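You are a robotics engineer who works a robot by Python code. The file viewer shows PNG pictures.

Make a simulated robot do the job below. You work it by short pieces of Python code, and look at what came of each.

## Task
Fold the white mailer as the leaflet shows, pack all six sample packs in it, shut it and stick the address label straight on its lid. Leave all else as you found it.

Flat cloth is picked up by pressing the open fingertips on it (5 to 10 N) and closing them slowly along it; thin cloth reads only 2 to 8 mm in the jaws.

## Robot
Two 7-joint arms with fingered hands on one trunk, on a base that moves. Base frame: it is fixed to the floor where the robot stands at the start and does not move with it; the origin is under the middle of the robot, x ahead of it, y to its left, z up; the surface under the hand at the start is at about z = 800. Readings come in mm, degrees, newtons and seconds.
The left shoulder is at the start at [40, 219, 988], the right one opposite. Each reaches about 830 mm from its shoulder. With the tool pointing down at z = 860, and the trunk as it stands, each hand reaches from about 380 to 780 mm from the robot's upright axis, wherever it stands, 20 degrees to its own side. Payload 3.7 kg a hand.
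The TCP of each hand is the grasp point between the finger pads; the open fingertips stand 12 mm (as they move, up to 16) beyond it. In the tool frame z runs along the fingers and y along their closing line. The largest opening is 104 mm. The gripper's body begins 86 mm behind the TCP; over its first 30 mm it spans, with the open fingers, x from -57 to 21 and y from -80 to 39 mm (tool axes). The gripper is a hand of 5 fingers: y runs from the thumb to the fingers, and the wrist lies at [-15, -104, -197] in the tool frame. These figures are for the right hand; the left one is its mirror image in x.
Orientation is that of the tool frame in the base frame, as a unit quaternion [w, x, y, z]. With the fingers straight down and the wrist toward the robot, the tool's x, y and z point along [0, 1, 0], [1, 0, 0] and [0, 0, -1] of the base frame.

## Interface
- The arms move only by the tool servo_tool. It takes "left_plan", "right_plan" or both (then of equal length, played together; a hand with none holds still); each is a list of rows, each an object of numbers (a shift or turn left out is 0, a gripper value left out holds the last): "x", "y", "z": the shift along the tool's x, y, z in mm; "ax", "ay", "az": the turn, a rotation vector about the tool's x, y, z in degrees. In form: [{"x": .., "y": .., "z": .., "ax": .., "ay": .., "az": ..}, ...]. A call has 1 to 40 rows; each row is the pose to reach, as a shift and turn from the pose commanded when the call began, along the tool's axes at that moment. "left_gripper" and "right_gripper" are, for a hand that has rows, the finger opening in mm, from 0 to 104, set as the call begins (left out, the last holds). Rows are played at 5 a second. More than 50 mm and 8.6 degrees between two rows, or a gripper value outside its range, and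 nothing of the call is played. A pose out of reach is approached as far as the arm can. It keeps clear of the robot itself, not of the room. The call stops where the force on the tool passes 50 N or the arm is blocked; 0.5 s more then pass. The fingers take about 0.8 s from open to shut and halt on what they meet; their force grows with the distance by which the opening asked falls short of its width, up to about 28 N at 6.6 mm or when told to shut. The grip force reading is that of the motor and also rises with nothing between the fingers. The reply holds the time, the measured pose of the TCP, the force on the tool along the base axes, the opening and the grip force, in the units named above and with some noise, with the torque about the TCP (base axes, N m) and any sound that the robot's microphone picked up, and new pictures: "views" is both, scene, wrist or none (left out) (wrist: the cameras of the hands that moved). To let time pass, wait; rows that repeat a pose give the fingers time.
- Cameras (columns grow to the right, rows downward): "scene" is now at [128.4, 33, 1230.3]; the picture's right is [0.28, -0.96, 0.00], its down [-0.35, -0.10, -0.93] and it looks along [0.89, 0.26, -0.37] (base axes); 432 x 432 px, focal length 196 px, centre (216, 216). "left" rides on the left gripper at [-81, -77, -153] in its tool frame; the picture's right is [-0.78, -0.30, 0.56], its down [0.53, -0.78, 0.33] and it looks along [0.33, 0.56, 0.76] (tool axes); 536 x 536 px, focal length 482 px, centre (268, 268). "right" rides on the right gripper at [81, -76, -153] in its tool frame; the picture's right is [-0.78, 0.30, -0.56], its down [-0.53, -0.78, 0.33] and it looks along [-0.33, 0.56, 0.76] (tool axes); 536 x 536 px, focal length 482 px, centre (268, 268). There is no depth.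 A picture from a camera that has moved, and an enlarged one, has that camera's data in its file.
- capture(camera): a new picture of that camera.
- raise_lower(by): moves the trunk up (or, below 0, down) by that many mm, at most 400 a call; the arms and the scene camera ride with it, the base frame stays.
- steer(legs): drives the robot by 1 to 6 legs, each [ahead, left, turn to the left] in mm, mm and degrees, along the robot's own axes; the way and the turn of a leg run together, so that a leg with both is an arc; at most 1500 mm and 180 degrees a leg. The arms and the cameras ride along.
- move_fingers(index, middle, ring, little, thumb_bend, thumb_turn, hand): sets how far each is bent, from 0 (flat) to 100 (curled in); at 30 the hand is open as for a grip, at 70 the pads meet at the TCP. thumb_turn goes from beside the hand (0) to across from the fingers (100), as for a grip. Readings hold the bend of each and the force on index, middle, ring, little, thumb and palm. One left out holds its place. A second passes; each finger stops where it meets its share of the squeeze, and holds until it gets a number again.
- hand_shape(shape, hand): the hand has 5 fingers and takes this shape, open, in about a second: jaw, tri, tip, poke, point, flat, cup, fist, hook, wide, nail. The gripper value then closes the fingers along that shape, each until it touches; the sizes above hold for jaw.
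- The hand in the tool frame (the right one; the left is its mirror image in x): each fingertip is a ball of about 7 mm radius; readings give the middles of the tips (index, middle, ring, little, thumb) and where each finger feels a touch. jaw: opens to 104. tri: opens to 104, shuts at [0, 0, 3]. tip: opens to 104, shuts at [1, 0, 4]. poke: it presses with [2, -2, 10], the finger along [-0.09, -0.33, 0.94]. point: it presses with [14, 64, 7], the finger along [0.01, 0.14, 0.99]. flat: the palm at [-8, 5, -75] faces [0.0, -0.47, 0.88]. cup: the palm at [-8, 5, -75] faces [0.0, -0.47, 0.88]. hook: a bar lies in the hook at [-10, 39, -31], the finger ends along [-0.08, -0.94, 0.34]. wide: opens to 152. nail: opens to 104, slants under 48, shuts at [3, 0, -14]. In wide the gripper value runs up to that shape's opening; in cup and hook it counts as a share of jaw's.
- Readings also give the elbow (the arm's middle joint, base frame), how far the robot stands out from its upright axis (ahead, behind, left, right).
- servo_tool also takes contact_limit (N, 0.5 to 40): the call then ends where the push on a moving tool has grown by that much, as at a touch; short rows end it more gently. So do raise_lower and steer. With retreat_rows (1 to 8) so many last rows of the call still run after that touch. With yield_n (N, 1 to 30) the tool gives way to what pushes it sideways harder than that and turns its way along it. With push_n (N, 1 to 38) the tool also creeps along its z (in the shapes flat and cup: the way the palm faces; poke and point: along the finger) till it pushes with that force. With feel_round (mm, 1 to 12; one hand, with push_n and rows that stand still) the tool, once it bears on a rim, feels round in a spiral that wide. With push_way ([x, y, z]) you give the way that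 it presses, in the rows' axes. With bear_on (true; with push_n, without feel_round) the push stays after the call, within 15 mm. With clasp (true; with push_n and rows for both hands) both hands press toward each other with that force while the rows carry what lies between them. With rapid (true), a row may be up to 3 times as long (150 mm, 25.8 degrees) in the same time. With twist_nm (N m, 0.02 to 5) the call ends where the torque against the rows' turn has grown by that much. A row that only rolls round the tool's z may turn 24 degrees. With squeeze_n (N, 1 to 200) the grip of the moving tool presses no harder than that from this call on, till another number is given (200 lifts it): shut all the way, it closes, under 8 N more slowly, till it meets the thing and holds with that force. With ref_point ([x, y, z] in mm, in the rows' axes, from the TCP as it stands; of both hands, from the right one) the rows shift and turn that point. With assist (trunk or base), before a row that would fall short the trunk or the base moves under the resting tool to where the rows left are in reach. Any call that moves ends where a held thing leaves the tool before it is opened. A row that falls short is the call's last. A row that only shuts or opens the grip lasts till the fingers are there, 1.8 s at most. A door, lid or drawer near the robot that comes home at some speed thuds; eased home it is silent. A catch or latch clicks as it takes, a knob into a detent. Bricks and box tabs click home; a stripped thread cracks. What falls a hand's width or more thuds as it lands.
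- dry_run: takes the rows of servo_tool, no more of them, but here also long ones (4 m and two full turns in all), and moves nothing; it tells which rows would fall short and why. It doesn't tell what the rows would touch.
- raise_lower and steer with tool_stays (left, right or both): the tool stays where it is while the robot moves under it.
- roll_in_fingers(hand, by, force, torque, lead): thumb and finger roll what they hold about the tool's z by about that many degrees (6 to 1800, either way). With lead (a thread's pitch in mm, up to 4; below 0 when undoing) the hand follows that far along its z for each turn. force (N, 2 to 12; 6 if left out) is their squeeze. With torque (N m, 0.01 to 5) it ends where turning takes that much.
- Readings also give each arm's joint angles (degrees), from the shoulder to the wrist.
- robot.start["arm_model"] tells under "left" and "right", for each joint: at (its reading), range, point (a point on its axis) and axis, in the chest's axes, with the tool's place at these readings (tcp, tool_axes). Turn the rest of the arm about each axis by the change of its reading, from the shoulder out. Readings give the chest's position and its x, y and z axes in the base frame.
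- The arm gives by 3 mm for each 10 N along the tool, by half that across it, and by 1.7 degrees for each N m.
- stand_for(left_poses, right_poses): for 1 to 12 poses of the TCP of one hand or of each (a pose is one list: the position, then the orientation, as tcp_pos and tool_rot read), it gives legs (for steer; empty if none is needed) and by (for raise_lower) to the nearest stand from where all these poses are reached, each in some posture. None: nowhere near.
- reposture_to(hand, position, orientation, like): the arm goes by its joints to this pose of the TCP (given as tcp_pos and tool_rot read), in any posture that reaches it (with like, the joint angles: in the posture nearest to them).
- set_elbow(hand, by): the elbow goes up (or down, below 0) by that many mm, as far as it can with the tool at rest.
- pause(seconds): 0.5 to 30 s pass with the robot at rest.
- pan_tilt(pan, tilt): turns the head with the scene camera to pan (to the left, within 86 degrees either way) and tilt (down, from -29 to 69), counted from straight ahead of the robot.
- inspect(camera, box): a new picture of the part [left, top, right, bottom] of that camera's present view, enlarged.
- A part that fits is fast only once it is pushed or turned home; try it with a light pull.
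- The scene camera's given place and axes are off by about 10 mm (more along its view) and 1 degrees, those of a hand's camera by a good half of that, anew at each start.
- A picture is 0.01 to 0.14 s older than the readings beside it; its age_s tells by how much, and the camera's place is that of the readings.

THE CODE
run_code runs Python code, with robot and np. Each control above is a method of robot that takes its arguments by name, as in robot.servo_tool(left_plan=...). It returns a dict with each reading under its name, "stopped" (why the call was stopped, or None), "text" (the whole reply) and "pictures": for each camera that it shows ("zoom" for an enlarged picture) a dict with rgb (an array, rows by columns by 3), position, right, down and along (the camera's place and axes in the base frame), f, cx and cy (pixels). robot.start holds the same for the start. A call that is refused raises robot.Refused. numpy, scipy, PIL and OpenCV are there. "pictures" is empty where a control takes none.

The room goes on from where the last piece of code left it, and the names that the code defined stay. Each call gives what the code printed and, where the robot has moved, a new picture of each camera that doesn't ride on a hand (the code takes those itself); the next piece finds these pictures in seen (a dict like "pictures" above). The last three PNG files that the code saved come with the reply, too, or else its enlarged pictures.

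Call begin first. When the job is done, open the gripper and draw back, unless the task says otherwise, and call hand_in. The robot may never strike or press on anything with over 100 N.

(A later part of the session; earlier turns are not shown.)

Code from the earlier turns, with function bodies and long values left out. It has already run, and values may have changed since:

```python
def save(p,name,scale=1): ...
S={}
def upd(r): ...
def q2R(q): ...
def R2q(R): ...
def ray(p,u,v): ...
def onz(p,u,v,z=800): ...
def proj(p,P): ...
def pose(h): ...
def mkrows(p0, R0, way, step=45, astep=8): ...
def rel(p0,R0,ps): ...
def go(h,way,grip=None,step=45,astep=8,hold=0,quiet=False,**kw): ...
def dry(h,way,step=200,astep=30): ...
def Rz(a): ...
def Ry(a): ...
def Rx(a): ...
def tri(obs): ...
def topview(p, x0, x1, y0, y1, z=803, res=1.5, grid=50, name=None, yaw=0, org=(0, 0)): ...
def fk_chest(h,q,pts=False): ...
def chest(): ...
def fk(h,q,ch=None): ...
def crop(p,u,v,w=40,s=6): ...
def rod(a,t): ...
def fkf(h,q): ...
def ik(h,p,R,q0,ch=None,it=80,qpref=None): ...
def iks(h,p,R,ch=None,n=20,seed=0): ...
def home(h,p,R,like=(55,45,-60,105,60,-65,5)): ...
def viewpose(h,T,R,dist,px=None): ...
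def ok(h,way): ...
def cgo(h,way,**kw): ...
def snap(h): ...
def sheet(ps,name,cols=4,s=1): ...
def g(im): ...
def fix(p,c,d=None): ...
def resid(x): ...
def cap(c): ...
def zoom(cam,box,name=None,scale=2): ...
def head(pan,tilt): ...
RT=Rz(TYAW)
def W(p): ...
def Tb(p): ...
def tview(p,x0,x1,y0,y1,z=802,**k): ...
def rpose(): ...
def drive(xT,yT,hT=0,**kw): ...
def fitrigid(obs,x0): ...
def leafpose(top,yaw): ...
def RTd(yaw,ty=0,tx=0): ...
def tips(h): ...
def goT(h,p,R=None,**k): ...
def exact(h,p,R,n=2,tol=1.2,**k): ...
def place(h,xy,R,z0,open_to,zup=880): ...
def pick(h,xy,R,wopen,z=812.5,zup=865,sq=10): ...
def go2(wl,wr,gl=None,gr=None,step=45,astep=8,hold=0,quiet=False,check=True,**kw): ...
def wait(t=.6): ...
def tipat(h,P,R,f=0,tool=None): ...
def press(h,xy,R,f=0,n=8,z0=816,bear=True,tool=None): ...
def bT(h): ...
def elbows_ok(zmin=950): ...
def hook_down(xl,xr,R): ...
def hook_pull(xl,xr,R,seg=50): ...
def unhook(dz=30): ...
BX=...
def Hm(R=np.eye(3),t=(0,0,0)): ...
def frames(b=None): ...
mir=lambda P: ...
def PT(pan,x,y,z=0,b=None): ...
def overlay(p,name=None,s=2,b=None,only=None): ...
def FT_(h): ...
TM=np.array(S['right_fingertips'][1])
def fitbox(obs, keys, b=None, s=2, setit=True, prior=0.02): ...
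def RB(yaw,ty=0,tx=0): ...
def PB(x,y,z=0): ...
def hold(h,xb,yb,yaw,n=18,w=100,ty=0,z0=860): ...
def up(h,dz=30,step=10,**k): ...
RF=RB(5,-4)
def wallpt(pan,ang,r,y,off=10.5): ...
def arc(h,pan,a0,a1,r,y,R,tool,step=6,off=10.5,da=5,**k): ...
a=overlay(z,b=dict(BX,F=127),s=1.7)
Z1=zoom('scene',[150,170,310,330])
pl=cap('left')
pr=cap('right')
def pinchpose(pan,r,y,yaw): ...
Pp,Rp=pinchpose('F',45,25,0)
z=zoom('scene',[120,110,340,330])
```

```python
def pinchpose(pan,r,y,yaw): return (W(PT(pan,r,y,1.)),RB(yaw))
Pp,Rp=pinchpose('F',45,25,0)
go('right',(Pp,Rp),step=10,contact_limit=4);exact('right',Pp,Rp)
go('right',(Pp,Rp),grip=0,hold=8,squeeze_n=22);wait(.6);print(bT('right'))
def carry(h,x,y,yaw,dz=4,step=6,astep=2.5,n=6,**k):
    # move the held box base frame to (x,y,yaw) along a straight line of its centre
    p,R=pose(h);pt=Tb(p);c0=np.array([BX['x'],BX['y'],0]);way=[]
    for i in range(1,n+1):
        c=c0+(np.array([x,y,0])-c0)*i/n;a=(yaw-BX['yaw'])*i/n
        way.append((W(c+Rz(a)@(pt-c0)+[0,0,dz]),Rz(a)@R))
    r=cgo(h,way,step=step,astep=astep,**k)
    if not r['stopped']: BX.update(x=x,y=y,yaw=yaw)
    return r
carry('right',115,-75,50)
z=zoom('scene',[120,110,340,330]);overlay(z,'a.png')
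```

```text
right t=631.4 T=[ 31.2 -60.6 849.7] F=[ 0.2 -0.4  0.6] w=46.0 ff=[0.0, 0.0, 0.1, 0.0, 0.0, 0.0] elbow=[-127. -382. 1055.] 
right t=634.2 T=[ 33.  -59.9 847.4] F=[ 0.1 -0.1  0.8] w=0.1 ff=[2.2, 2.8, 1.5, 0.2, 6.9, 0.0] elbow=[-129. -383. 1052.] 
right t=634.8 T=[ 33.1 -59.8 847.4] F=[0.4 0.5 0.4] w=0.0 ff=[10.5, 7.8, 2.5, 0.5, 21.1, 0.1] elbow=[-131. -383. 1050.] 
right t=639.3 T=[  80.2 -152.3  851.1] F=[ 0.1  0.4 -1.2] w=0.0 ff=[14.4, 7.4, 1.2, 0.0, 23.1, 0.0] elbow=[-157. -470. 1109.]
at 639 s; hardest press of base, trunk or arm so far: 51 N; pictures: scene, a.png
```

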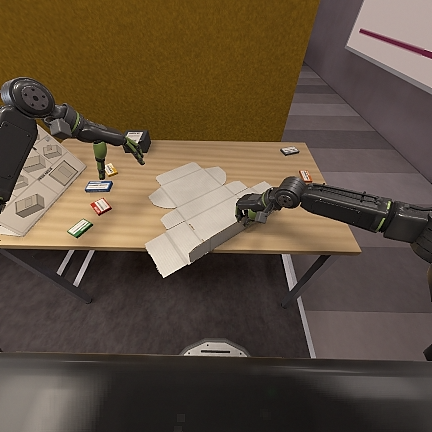

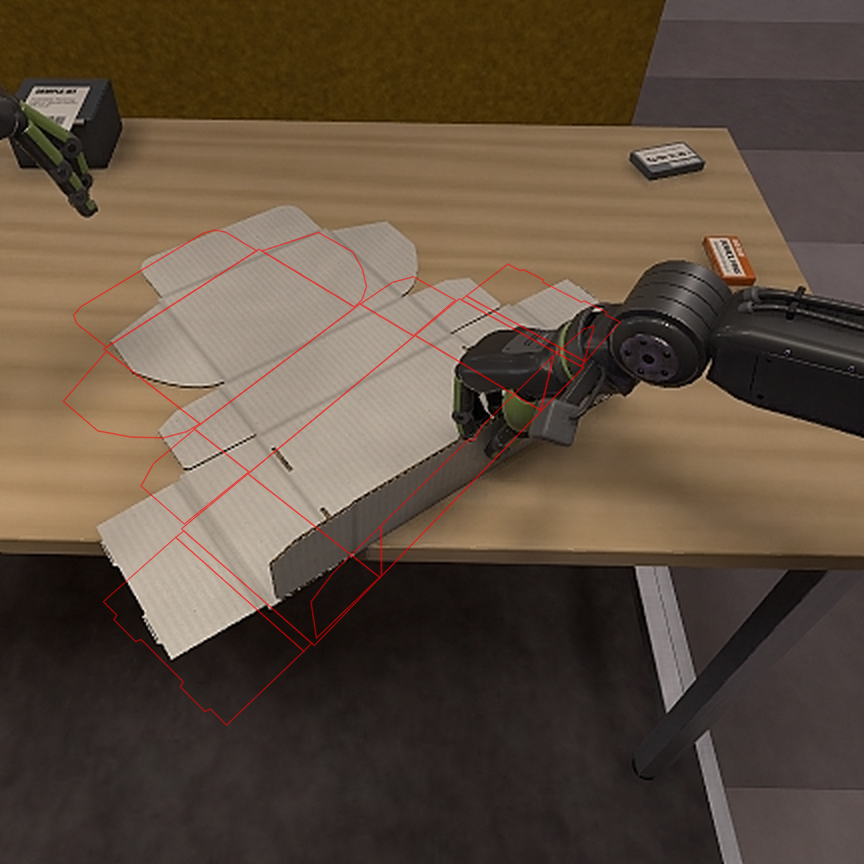

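```python
fitbox([(z,'base',82,124,256,436),(z,'iL',79,76,171,659),(z,'iL',79,-76,96,528),(z,'lid',158,114,160,297),(z,'lid',0,114,224,383),(z,'dR',72,127,386,221)],['x','y','yaw'])
p,R=pose('right');print(S['right_joint angles'])
carry('right',105,-120,88,dz=0)
z=zoom('scene',[120,110,340,330]);overlay(z,'a.png');print(S['right_joint angles'])
```

```text
{'x': 127.5, 'y': -82.7, 'yaw': 36.9} res mm [0.4 1.1 2.2 2.8 1.8 0.8]
[72.7, 40.3, -91.0, 94.3, 70.9, -41.6, 8.0]
right t=644.6 T=[ 131.3 -200.3  851. ] F=[ 0.1 -0.2 -0.2] w=0.0 ff=[12.7, 7.2, 1.6, 0.0, 20.2, 0.0] elbow=[-114. -388. 1097.] 
[72.5, 23.5, -78.8, 45.3, 113.5, -77.3, -87.0]
at 645 s; hardest press of base, trunk or arm so far: 51 N; pictures: scene, a.png
```

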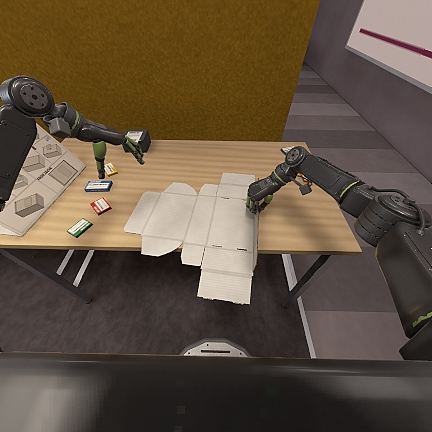

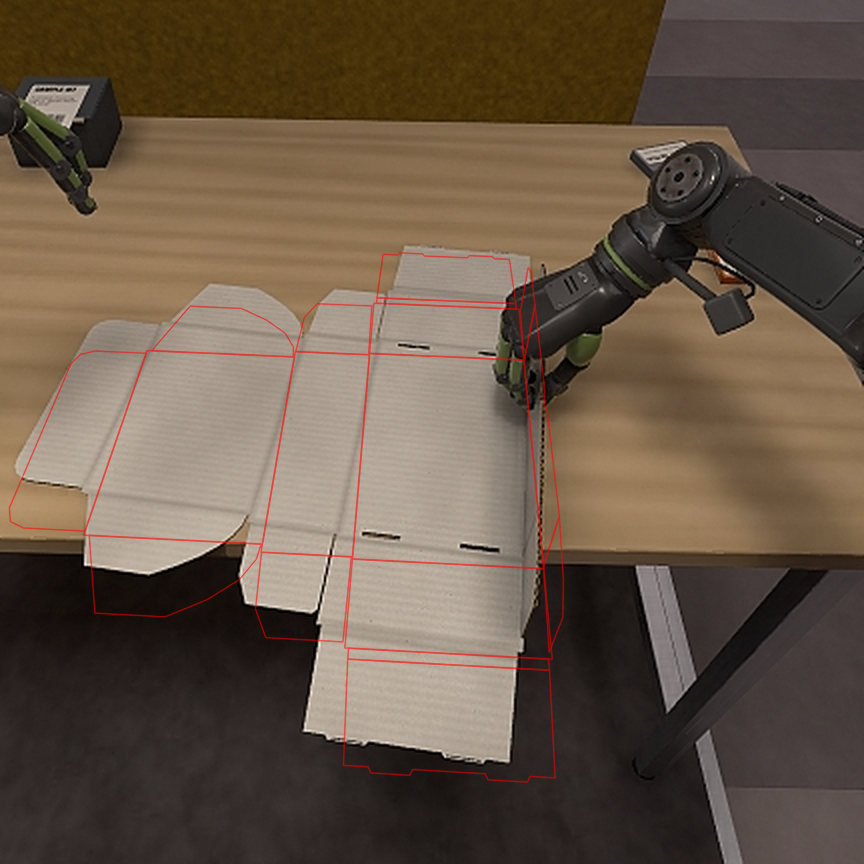

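```python
fitbox([(z,'base',82,124,335,535),(z,'lid',158,114,86,490),(z,'lid',0,114,248,515),(z,'dR',72,127,209,284),(z,'iR',79,76,405,246),(z,'iR',79,-76,531,255)],['x','y','yaw'])
carry('right',88,BX['y'],BX['yaw']+3,dz=-3)
p,R=pose('right');go('right',(p,R),grip=45,hold=7);up('right',80,step=15)
cgo('right',(W([40,-280,1000]),RTd(50)),quiet=True)
z=zoom('scene',[110,120,330,340]);overlay(z,'a.png')
```

```text
{'x': 118.9, 'y': -116.0, 'yaw': 82.3} res mm [0.6 2.6 2.7 2.7 1.5 3.8]
right t=646.4 T=[ 104.9 -200.3  847.7] F=[-0.2 -0.  -0.3] w=0.0 ff=[14.0, 5.9, 0.3, 0.0, 20.3, 0.0] elbow=[-123. -414. 1094.] 
right t=649.2 T=[ 104.8 -200.2  847.9] F=[-0.3  0.7 -0.1] w=44.2 ff=[0.0, 0.0, 0.0, 0.0, 0.0, 0.0] elbow=[-124. -411. 1096.]
at 653 s; hardest press of base, trunk or arm so far: 51 N; pictures: scene, a.png
```

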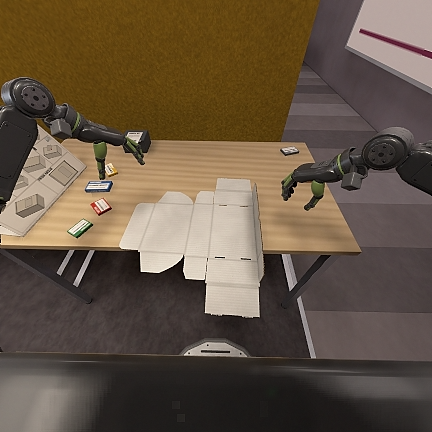

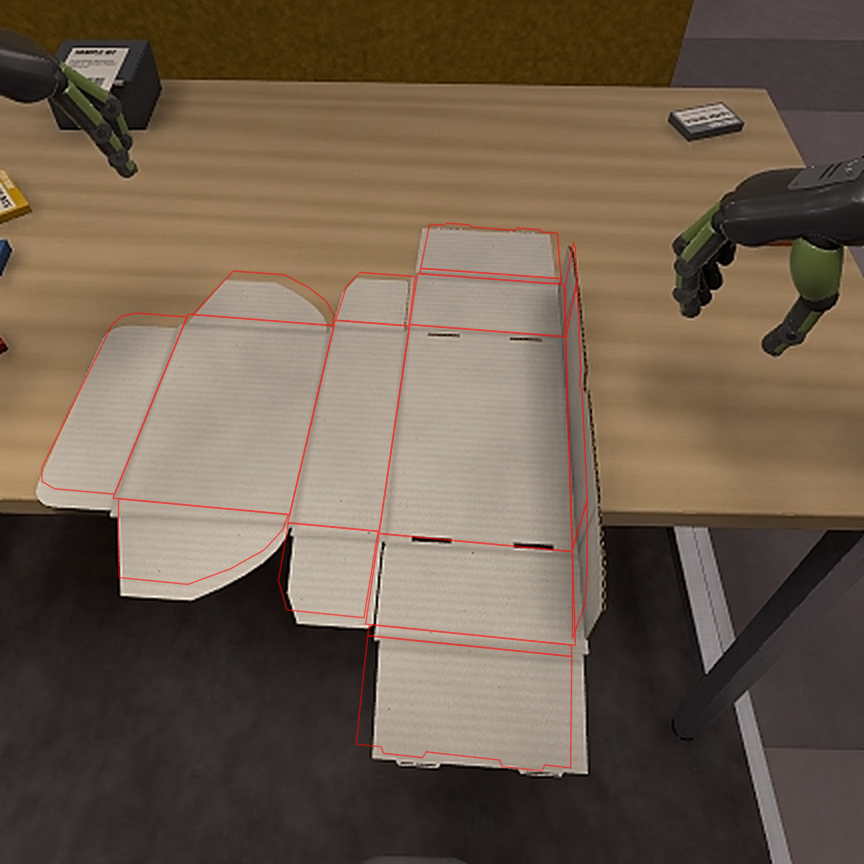

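```python
fitbox([(z,'base',42,119.5,432,540),(z,'base',-42,119.5,533,546),(z,'base',42,-119.5,443,335),(z,'base',-42,-119.5,525,339),(z,'lid',158,114,111,514),(z,'dR',72,127,231,280),(z,'iR',79,76,420,227),(z,'iR',79,-76,551,233),(z,'F',79.5,-122,600,505),(z,'F',79.5,122,579,292)],['x','y','yaw','F'])
drive(-470,-60)
hold('right',-12,0,-75,ty=-1.5,z0=900)
print(tips('right'),S['right_joint angles'])
upd(robot.hand_shape(shape='flat',hand='left'));wait(.8);TML=np.array(S['left_fingertips'][1]);print(TML)
RFl=RTd(-15,-5)
Pd=PT('dL',35,-95,-10.5);print(Pd)
way=[tipat('left',[-100,200,900],RFl,tool=TML),tipat('left',[-125,Pd[1],850],RFl,tool=TML),tipat('left',[-125,Pd[1],765],RFl,tool=TML),tipat('left',[Pd[0],Pd[1],765],RFl,tool=TML)]
print(ok('left',way))
z=zoom('scene',[110,110,330,330]);overlay(z,'a.png')
```

```text
{'x': 82.3, 'y': -117.0, 'yaw': 87.1, 'F': 87.8} res mm [0.9 2.3 1.7 0.9 1.3 4.9 3.7 1.9 0.2 7.3]
robot T [-471.4  -59.1] 0.2 None [627.0, 328.0, 518.0, 565.0]
right t=665.5 T=[  85.3 -128.8  811.1] F=[-4.2 -2.  17.8] w=95.6 ff=[0.0, 14.1, 0.0, 0.0, 3.8, 0.1] elbow=[-169. -417. 1071.] 
[[ 139.9 -110.   810.8]
 [ 141.8 -127.2  810.7]
 [ 147.9 -143.6  813.8]
 [ 148.1 -158.9  831.2]
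 [  25.6 -141.9  807.3]] [66.5, 28.7, -90.9, 89.7, 32.4, -56.6, 66.2]
[ 10.7 105.8 -19.9]
[-53.5 146.7 792. ]
NO: left hand would fall short: row 2, 3, 4 (row 2: joint 4 at its end (1 is at the shoulder); short by 61.0 mm and 6.0 degrees; another posture of the arm reaches the last pose; with assist the robot looks for a place from which the rows are in reach)
False
at 667 s; hardest press of base, trunk or arm so far: 51 N; pictures: scene, a.png
```

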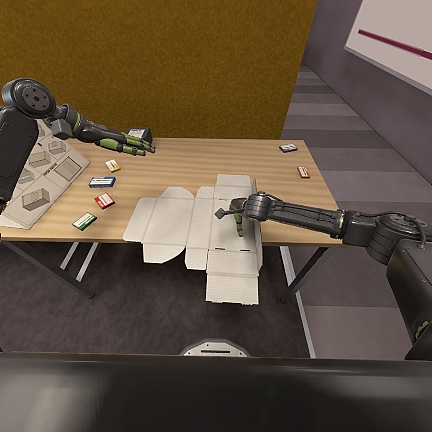

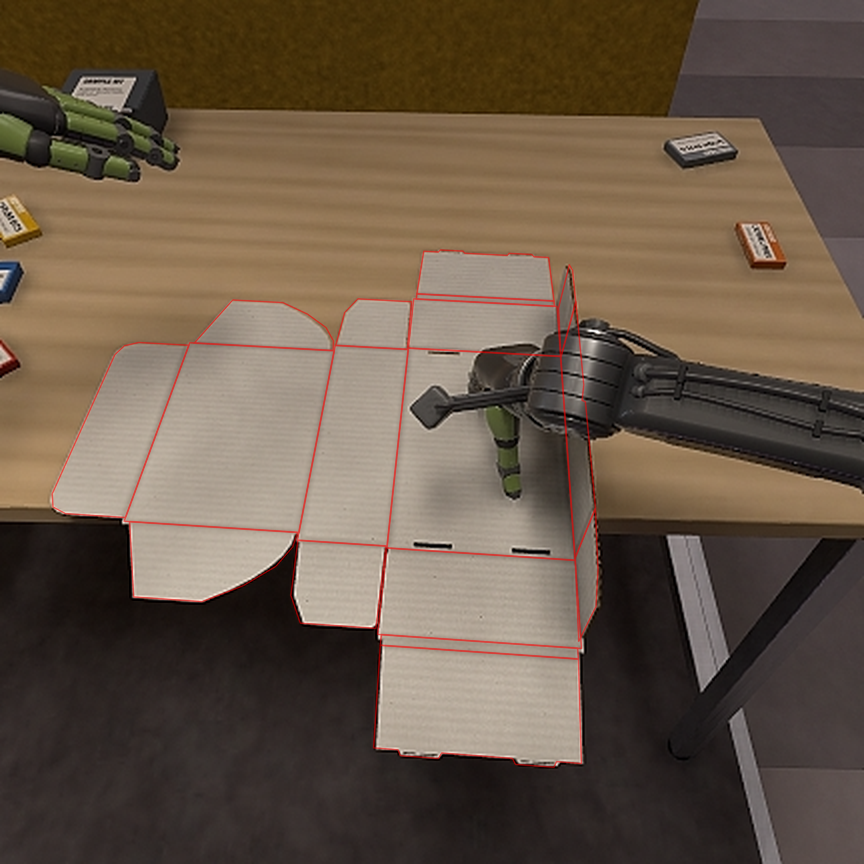

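```python
RFl=RTd(-52,-5)
Pd=PT('dL',30,-90,-10.5);print(Pd)
dv=RT.T@RFl@np.array([0,1,0]);dv[2]=0;dv/=np.linalg.norm(dv)
s0=Pd+[-75,30,0]
way=[tipat('left',[s0[0]+30,s0[1]+30,900],RFl,tool=TML),tipat('left',[s0[0],s0[1],840],RFl,tool=TML),tipat('left',[s0[0],s0[1],757],RFl,tool=TML),tipat('left',[Pd[0],Pd[1],757],RFl,tool=TML)]
cgo('left',way,step=20,contact_limit=6);print(tips('left'))
ims=[]
for th in (2,15,32,50):
    b=dict(BX,B=th,lid=min(th,8));P=PT('dL',30,-90,-10.5-(12 if th<20 else 0),b)
    go('left',tipat('left',P,RFl,tool=TML),step=6,quiet=True);wait(.6)
    print(th,P,tips('left')[1],FT_('left'),S['left_finger forces'],FT_('right'),S['left_elbow'])
    z=zoom('scene',[110,110,330,330]);ims.append(overlay(z,b=b,s=1.5))
sheet(ims,'a.png',cols=2)
```

```text
[-48.8 141.5 792. ]
left t=690.1 T=[-121.3  218.3  728.3] F=[ 0.5  0.3 -1. ] w=96.0 ff=[0.0, 0.5, 0.1, 0.0, 0.0, 0.0] elbow=[-396.  455. 1072.] 
[[ -71.7  138.2  761.5]
 [ -48.7  143.4  756.8]
 [ -35.6  163.7  760. ]
 [ -32.8  195.   771.8]
 [-120.4  153.1  779.7]]
2 [-48.7 142.8 789.1] [-48.4 142.9 786.7] [-0.2  1.2  0.3] [0.1, 0.6, 0.0, 0.0, 0.1, 0.1] [ 0.6 -0.4 17.5] [-35.4, 556.9, 1093.9]
15 [-48.8 140.4 837.5] [-49.3 139.5 833.3] [-0.5  0.5 -1.6] [1.5, 0.1, 0.0, 0.0, 0.1, 0.0] [ 0.4 -1.7 18.3] [-36.4, 567.1, 1123.7]
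32 [-50.1 115.1 894.4] [-51.5 118.2 890.8] [-1.1  0.5 -1.4] [1.7, 0.3, 0.1, 0.1, 0.0, 0.2] [ 0.9 -0.  19. ] [-37.9, 569.2, 1146.2]
50 [-51.9  79.7 934.2] [-51.2  78.6 934.4] [-2.9  1.2 -1. ] [0.0, 2.6, 0.0, 0.1, 0.0, 0.0] [ 2.  -0.9 18. ] [-24.0, 568.0, 1126.5]
at 702 s; hardest press of base, trunk or arm so far: 51 N; pictures: scene, a.png
```

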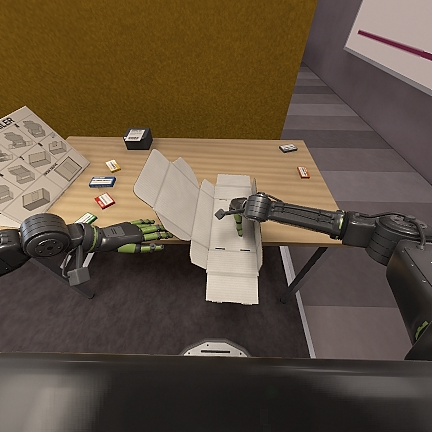

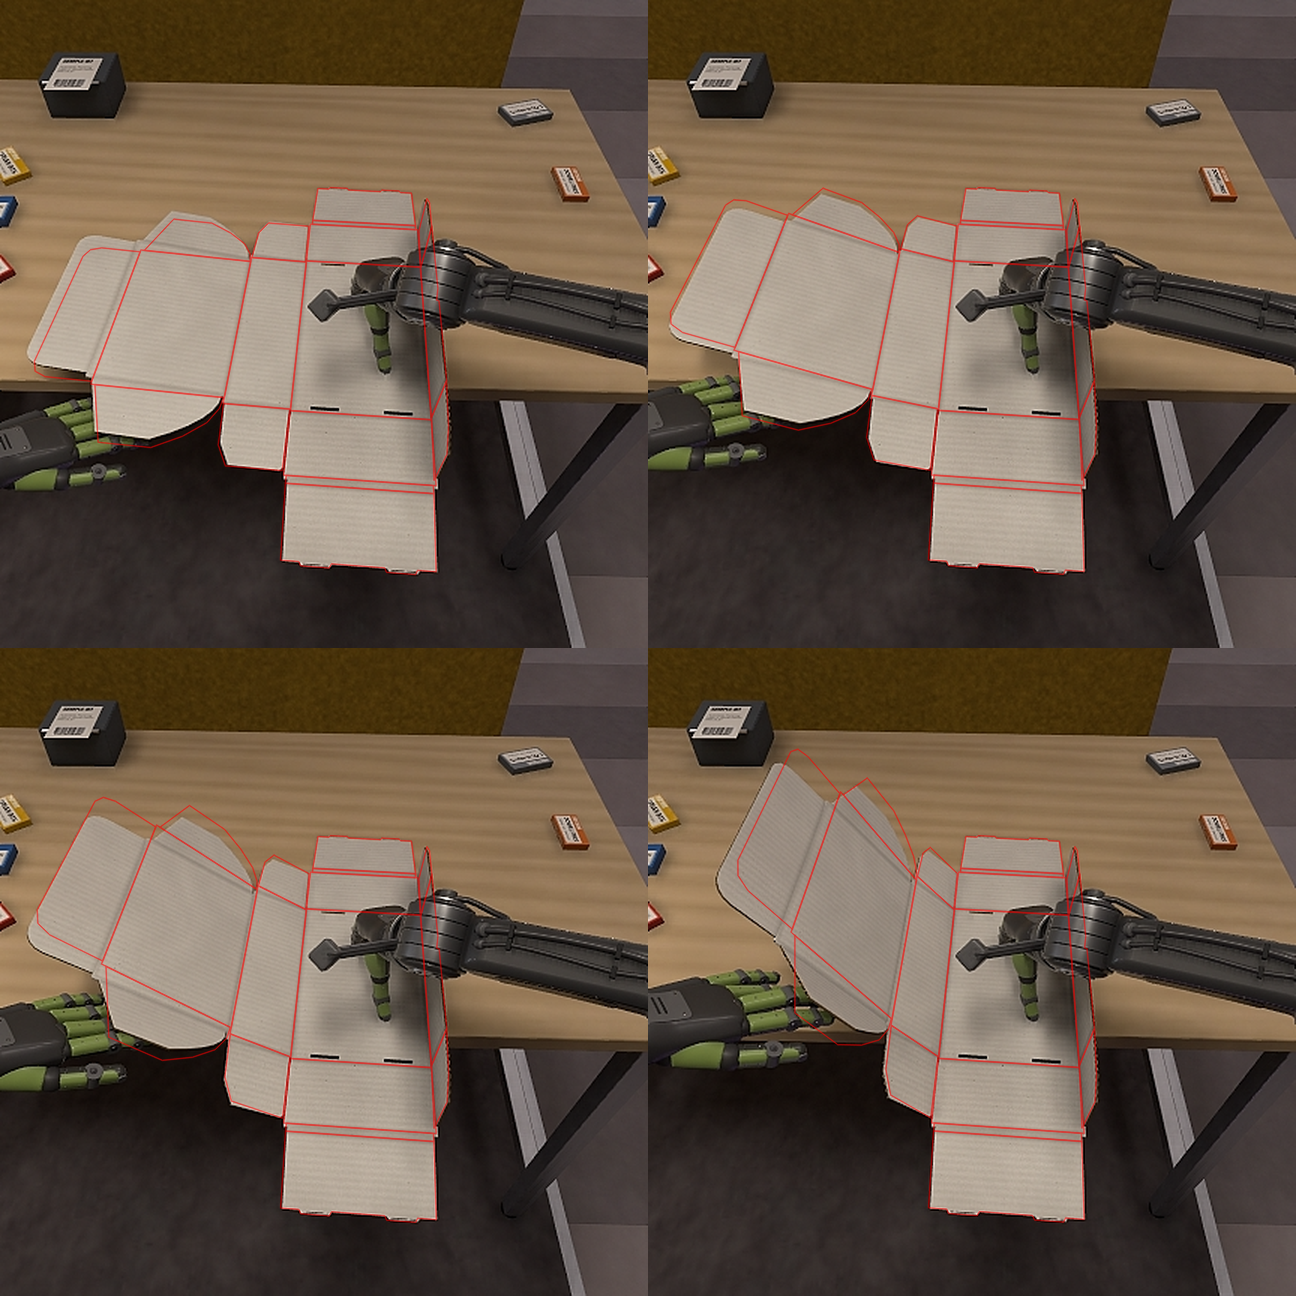

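```python
def dpt(th): return PT('dL',28,-90,-10.5,dict(BX,B=th,lid=5))
go('left',[tipat('left',dpt(a),RFl,tool=TML) for a in(58,64,70,77)],step=6,contact_limit=6);wait(1)
z=zoom('scene',[110,110,330,330]);a=overlay(z,b=dict(BX,B=76,lid=5),s=1.7)
go('left',[tipat('left',dpt(a),RFl,tool=TML) for a in(70,60,50,40,33)],step=10);wait(1)
z=zoom('scene',[110,110,330,330]);sheet([a,overlay(z,b=dict(BX,B=47,lid=0),s=1.7)],'a.png')
```

```text
left t=705.2 T=[-125.5   90.9  940.7] F=[-0.6  2.6 -0.7] w=95.8 ff=[0.0, 1.8, 0.0, 0.1, 0.0, 0.0] elbow=[-337.  445. 1082.] 
left t=709.7 T=[-121.   188.7  864. ] F=[ 0.6 -0.1  0.5] w=95.8 ff=[0.0, 0.0, 0.1, 0.0, 0.0, 0.1] elbow=[-398.  468. 1136.]
at 711 s; hardest press of base, trunk or arm so far: 51 N; pictures: scene, a.png
```

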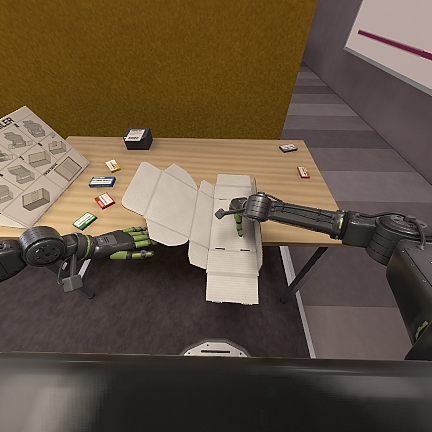

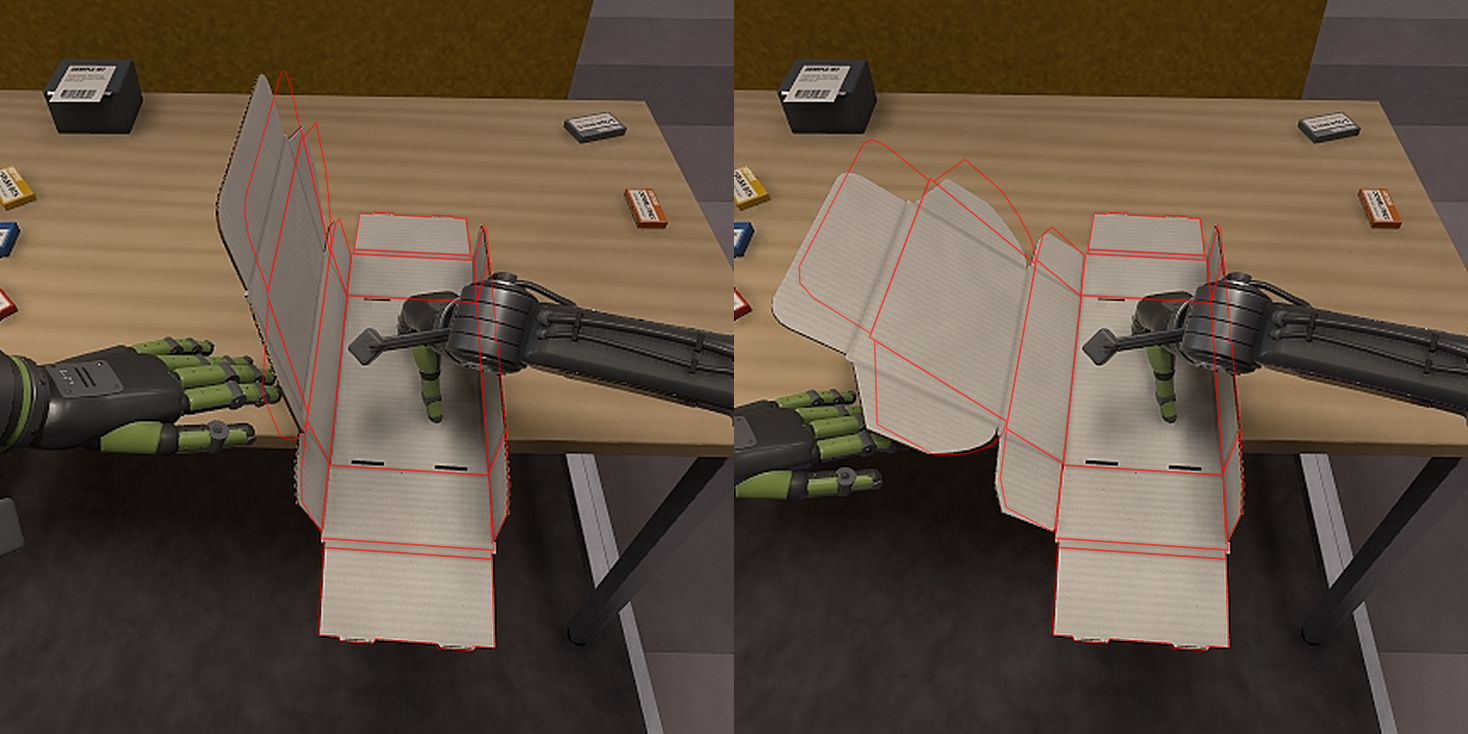

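```python
BX.update(B=43,lid=-4,dL=15)
cgo('left',tipat('left',[-70,260,870],RFl,tool=TML),quiet=True)
up('right',110,step=20)
drive(-400,-60)
hold('right',-15,10,-42,ty=-1.5,z0=900,w=75)
print(tips('right'))
RFl=RTd(-78,-17)
P=PT('lid',25,0,-14);print(P)
way=[tipat('left',[20,270,860],RFl,tool=TML),tipat('left',[P[0],230,850],RFl,tool=TML),tipat('left',[P[0],P[1]+25,850],RFl,tool=TML)]
print(tips('left')[1],ok('left',way));print([ik('left',*w,S['left_joint angles']) for w in way])
z=zoom('scene',[100,100,340,340]);overlay(z,'a.png')
```

```text
robot T [-399.4  -60.9] 0.1 None [635.0, 327.0, 596.0, 430.0]
right t=724.8 T=[  73.3 -129.9  814.8] F=[-0.8 -0.3 17.9] w=71.9 ff=[0.0, 0.4, 0.1, 0.1, 17.8, 0.0] elbow=[-123. -470. 1084.] 
[[  97.5  -96.9  810.8]
 [ 111.5 -107.   812. ]
 [ 125.4 -118.   815.4]
 [ 135.4 -127.7  829.5]
 [  40.4 -162.5  810.8]]
[ 90.8  51.2 861.6]
[  0.6 260.5 873.6] True
[(array([ 13.7,  57.7, -10.9,  65. , 113.3, -88. , -99.2]), np.float64(2.6769157761832254e-13), 26.99169001259841, array([  56.8,  513.3, 1022. ])), (array([ 31.7,  49. , -23.2,  53.5, 107.8, -86.9, -98.1]), np.float64(2.3747360013716724e-13), 28.10502807174666, array([ 121.8,  475.5, 1012.7])), (array([ 24.6,  44. , -27.3,  80.6, 100.7, -69.8, -76.6]), np.float64(4.3073167786677887e-13), 45.2003296957961, array([106. , 456. , 979.2]))]
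at 725 s; hardest press of base, trunk or arm so far: 51 N; pictures: scene, a.png
```

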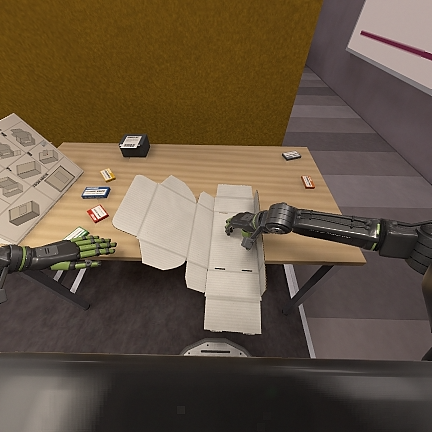

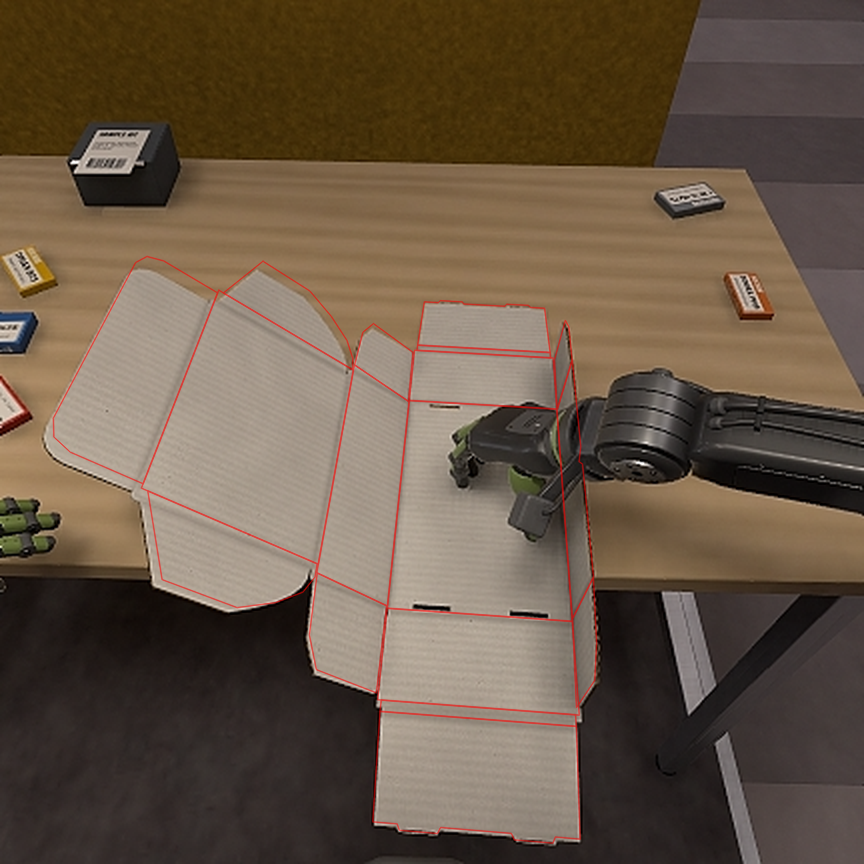

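```python
p,R=pose('right');R2=RB(-42,0.3);go('right',(p,R2),hold=6,push_n=18,push_way=[0,0,1.],bear_on=True)
def lpt(th,r=25,y=20,lid=2): return PT('lid',r,y,-10.5,dict(BX,B=th,lid=lid))
P=lpt(38,lid=-4)
way=[tipat('left',[20,270,860],RFl,tool=TML),tipat('left',[P[0],230,850],RFl,tool=TML),tipat('left',[P[0],P[1]+20,850],RFl,tool=TML)]
cgo('left',way,step=15,contact_limit=4)
ims=[];last=38
for th in (60,80,100):
    go('left',[tipat('left',lpt(a),RFl,tool=TML) for a in np.linspace(last,th,5)[1:]],step=6,quiet=True,contact_limit=7);wait(.6);last=th
    print(th,lpt(th),tips('left')[1],FT_('left'),S['left_finger forces'],FT_('right'),S['right_finger forces'],S['left_elbow'])
    z=zoom('scene',[100,100,340,340]);ims.append(overlay(z,b=dict(BX,B=th,lid=0),s=1.2))
sheet(ims,'a.png',cols=3)
```

```text
right t=726.5 T=[  72.6 -128.9  815.1] F=[ 0.3  0.  19. ] w=74.9 ff=[2.4, 1.5, 0.0, 0.1, 14.9, 0.0] elbow=[-123. -470. 1085.] 
left t=738.8 T=[ 42.8 166.8 800.1] F=[-0.  -0.9 -0.4] w=95.8 ff=[0.1, 0.1, 0.0, 0.1, 0.1, 0.0] elbow=[-236.  420. 1052.] 
60 [ 69.5  26.6 888.5] [ 68.8  25.  885. ] [-0.4  1.7 -2.3] [0.0, 1.8, 0.1, 0.0, 0.0, 0.0] [-2.8 -0.1 18.1] [0.4, 7.7, 0.1, 0.0, 9.1, 0.1] [130.4, 499.2, 1062.5]
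80 [ 67.9  -6.4 904.1] [ 67.6  -6.6 904.7] [-0.2  2.  -1.2] [0.1, 2.1, 0.0, 0.0, 0.0, 0.0] [-1.7 -0.5 16.9] [0.4, 7.8, 0.0, 0.1, 9.2, 0.0] [140.3, 493.1, 1061.9]
100 [ 66.  -42.8 907.4] [ 69.4 -45.1 913.6] [-0.   1.5  0.7] [0.0, 1.4, 0.0, 0.0, 0.0, 0.0] [-2.5  0.1 17.7] [0.2, 7.5, 0.1, 0.0, 9.5, 0.0] [159.7, 479.5, 1058.5]
at 748 s; hardest press of base, trunk or arm so far: 51 N; pictures: scene, a.png
```

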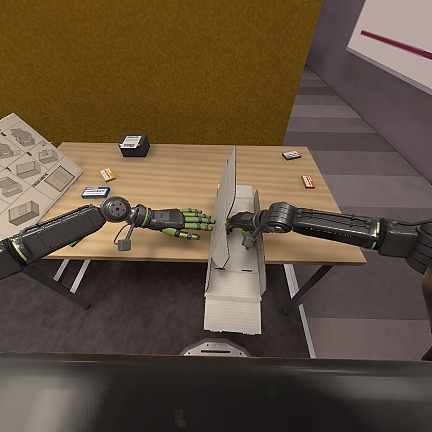

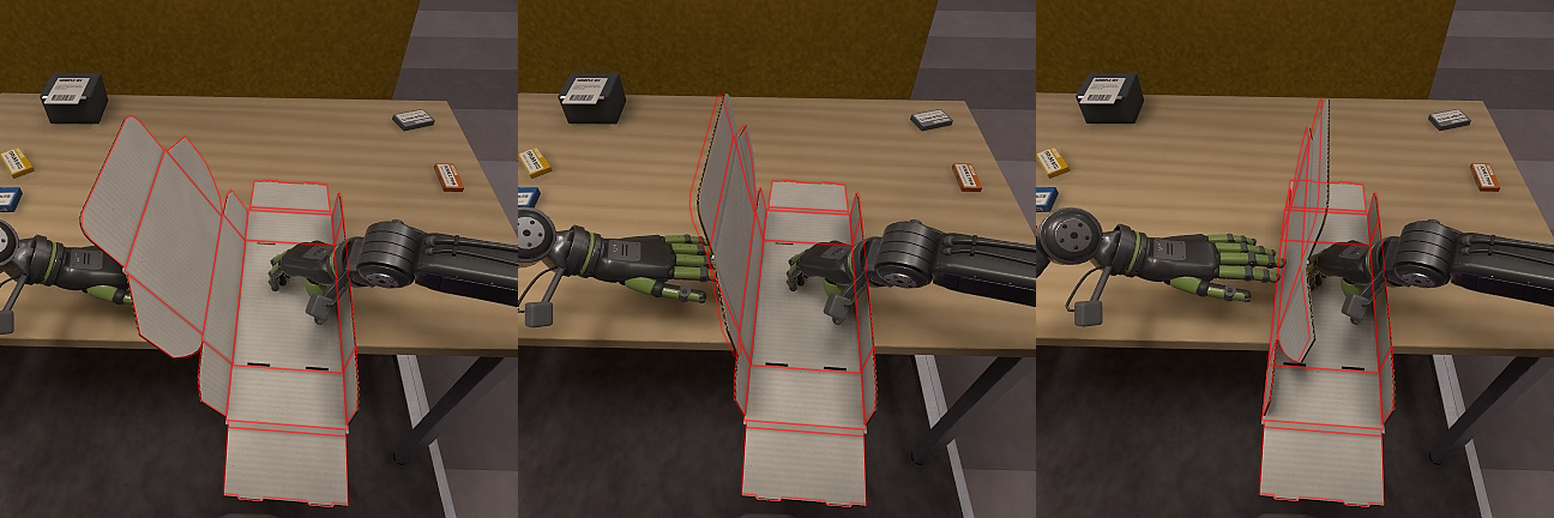

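```python
go('left',[tipat('left',lpt(a),RFl,tool=TML) for a in(90,80,70,58)],step=10,quiet=True);wait(.5)
up('right',125,step=20)
cgo('right',(W([60,-300,960]),RTd(70)),quiet=True)
upd(robot.hand_shape(shape='flat',hand='right'));wait(.6)
RFr=RTd(80,0)
P=PT('F',24,0,-8.5)
cgo('right',[tipat('right',P+[0,-40,40],RFr,tool=TM),tipat('right',P+[0,-8,0],RFr,tool=TM)],step=15);print(tips('right'))
z=zoom('scene',[100,100,340,340]);overlay(z,'a.png',b=dict(BX,B=68,lid=0))
```

```text
right t=757.5 T=[  53.1 -317.9  808. ] F=[ 2.1 -0.2  5. ] w=95.9 ff=[0.0, 0.1, 8.7, 4.8, 0.0, 0.1] elbow=[-199. -543. 1117.] 
[[  59.2 -221.6  835.1]
 [  83.1 -217.3  827.5]
 [ 100.9 -227.2  833. ]
 [ 120.8 -256.5  843.2]
 [  23.9 -256.1  854.6]]
at 758 s; hardest press of base, trunk or arm so far: 51 N; pictures: scene, a.png
```

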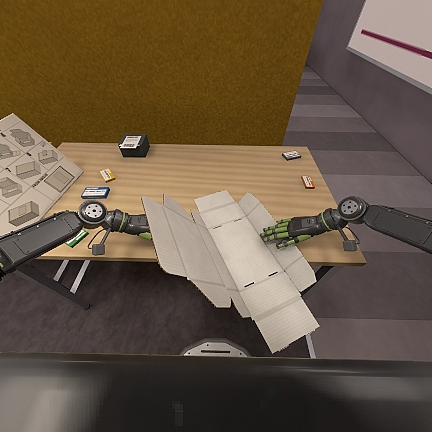

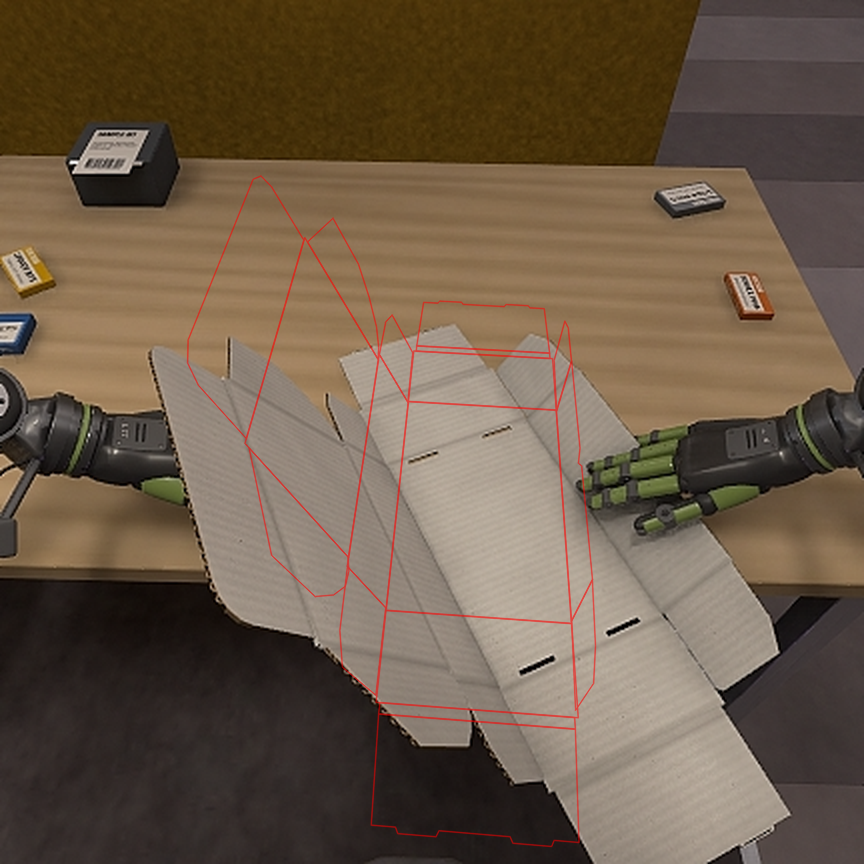

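```python
Z1=z
b=fitbox([(z,'base',42,119.5,537,665),(z,'base',-42,119.5,623,627),(z,'base',42,-119.5,424,457),(z,'base',-42,-119.5,497,432),(z,'iR',79,76,340,359),(z,'iR',79,-76,457,324),(z,'iL',79,76,791,816),(z,'eFL',77,64,779,650),(z,'eFR',77,-64,533,334),(z,'F',79.5,-122,727,558),(z,'lid',158,114,312,638),(z,'lid',0,114,455,680),(z,'eBL',77,-64,513,783)],['x','y','yaw','z','roll','pitch','F','B','lid'],b=dict(BX,yaw=112,F=30,B=65),setit=False)
overlay(z,'a.png',b=b)
sheet([overlay(cap('left'),b=b,s=1.4),overlay(cap('right'),b=b,s=1.4)],'b.png')
wait(.6);print(bT('left'),bT('right'),tips('left'))
```

```text
{'x': 42.2, 'y': -148.7, 'yaw': 114.5, 'z': 802.3, 'roll': 0.4, 'pitch': 0.3, 'F': 51.7, 'B': 57.2, 'lid': -1.2} res mm [1.3 1.1 1.3 1.2 0.4 0.9 1.5 1.8 2.6 3.2 4.4 9.5 1.4]
left t=758.2 T=[ 38.4 119.2 837.4] F=[ 1.7  0.6 -0.7] w=95.8 ff=[0.1, 0.1, 0.1, 0.0, 0.1, 0.1] elbow=[-229.  419. 1062.]  right t=758.2 T=[  53.1 -317.5  808. ] F=[0.5 0.  5.2] w=95.9 ff=[0.0, 0.0, 8.2, 5.5, 0.0, 0.1] elbow=[-199. -543. 1117.]  [[ 44.6  34.3 889.7]
 [ 68.7  29.2 882.3]
 [ 89.1  42.2 887.6]
 [105.7  69.8 894.8]
 [  8.4  72.2 899. ]]
at 758 s; hardest press of base, trunk or arm so far: 51 N; pictures: scene, a.png, b.png
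```

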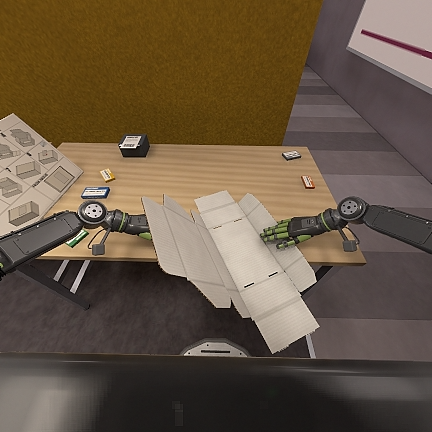

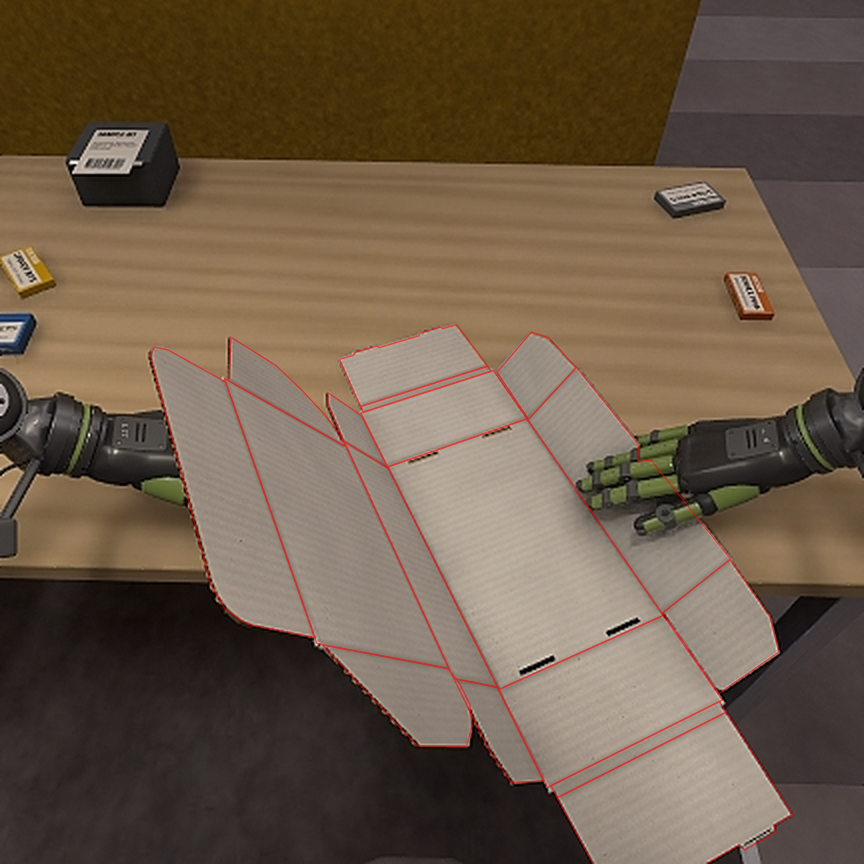

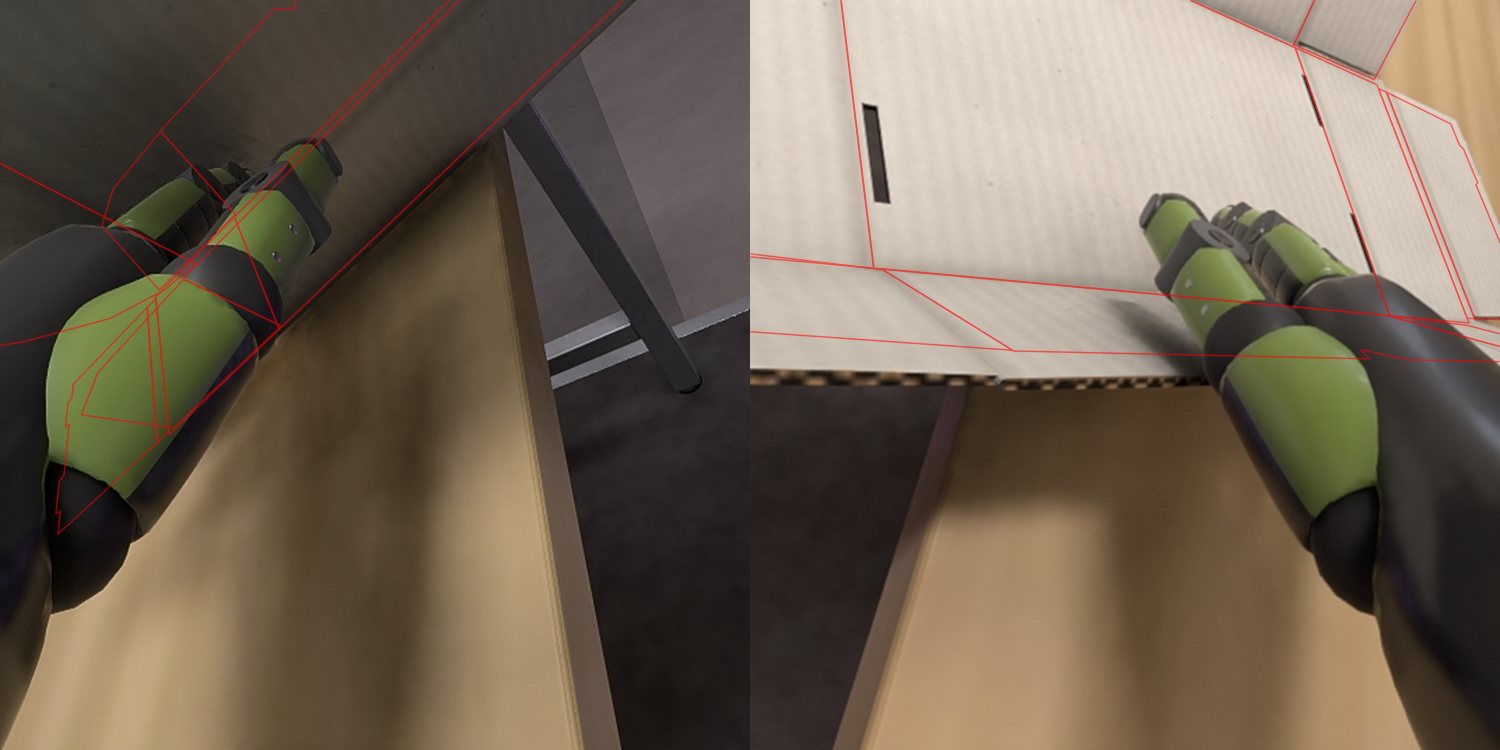

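```python
BX.update(x=42.2,y=-148.7,yaw=114.5,B=57,lid=-2,F=47)
p,R=pose('left');go('left',[(p+RT@[10,60,-15],R),(p+RT@[10,150,-15],R)],step=15,contact_limit=3)
ims=[]
for i in range(3):
    p,R=pose('right');go('right',(p+RT@[3,-3,22],R),step=2.5,quiet=True);wait(.5);print(bT('right'))
    z=zoom('scene',[120,140,340,360]);ims.append(overlay(z,s=1.2))
sheet(ims,'a.png',cols=3)
```

```text
left t=765.5 T=[ 47.9 268.1 822.3] F=[-0.5  0.4  0.9] w=95.8 ff=[0.0, 0.1, 0.0, 0.0, 0.1, 0.1] elbow=[-249.  430. 1075.] 
right t=769.4 T=[  54.9 -321.2  826.9] F=[-0.2 -0.3  0. ] w=95.9 ff=[0.0, 0.1, 0.1, 0.1, 0.0, 0.1] elbow=[-198. -550. 1122.] 
right t=772.2 T=[  59.6 -324.4  849.5] F=[ 0.4 -0.2 -0.8] w=95.9 ff=[0.0, 0.0, 0.0, 0.1, 0.0, 0.0] elbow=[-202. -553. 1130.] 
right t=774.8 T=[  60.4 -327.3  872.1] F=[ 0.6 -0.4  0.2] w=95.9 ff=[0.1, 0.0, 0.2, 0.0, 0.0, 0.0] elbow=[-207. -555. 1139.]
at 775 s; hardest press of base, trunk or arm so far: 51 N; pictures: scene, a.png
```

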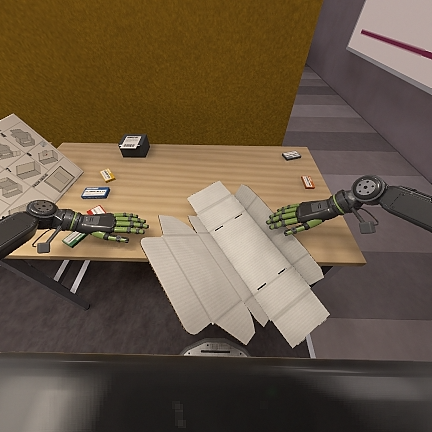

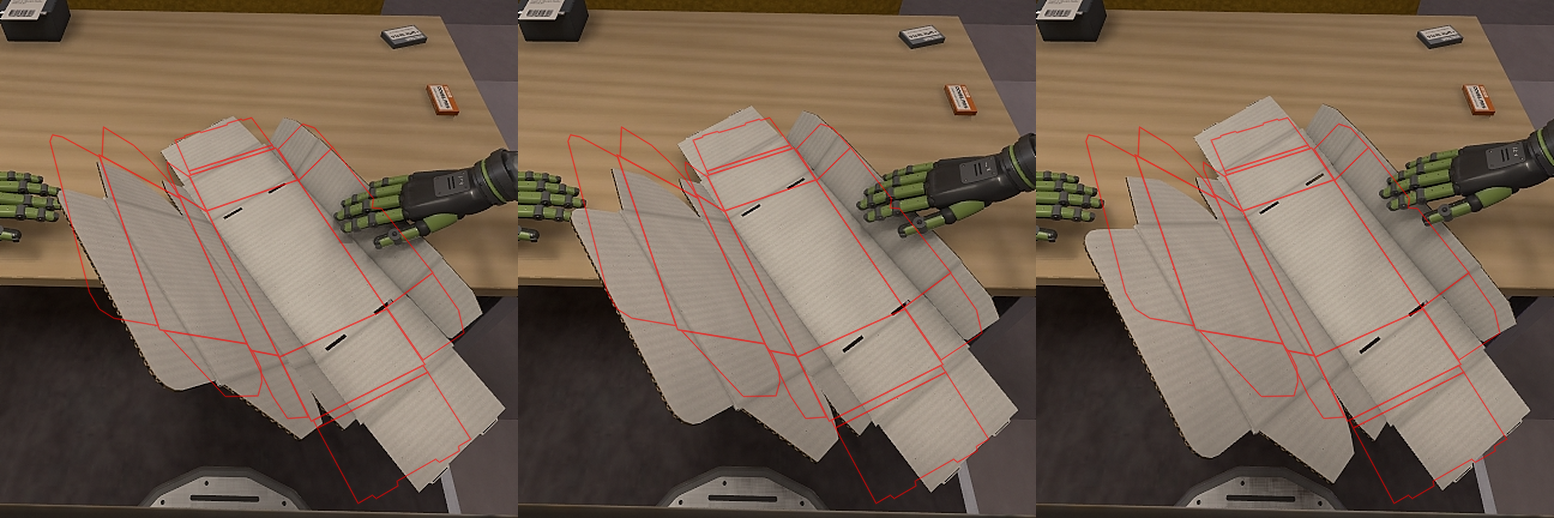

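```python
z=zoom('scene',[120,140,360,380],'a.png');Z1=z
pl=cap('left');pr=cap('right');sheet([pl,pr],'b.png',s=1.4)
print(tips('right'))
```

```text
[[  65.8 -230.6  897.8]
 [  90.4 -224.8  892.5]
 [ 109.7 -237.2  895.4]
 [ 128.1 -262.5  907.8]
 [  31.  -264.2  919. ]]
at 775 s; hardest press of base, trunk or arm so far: 51 N; pictures: a.png, b.png
```

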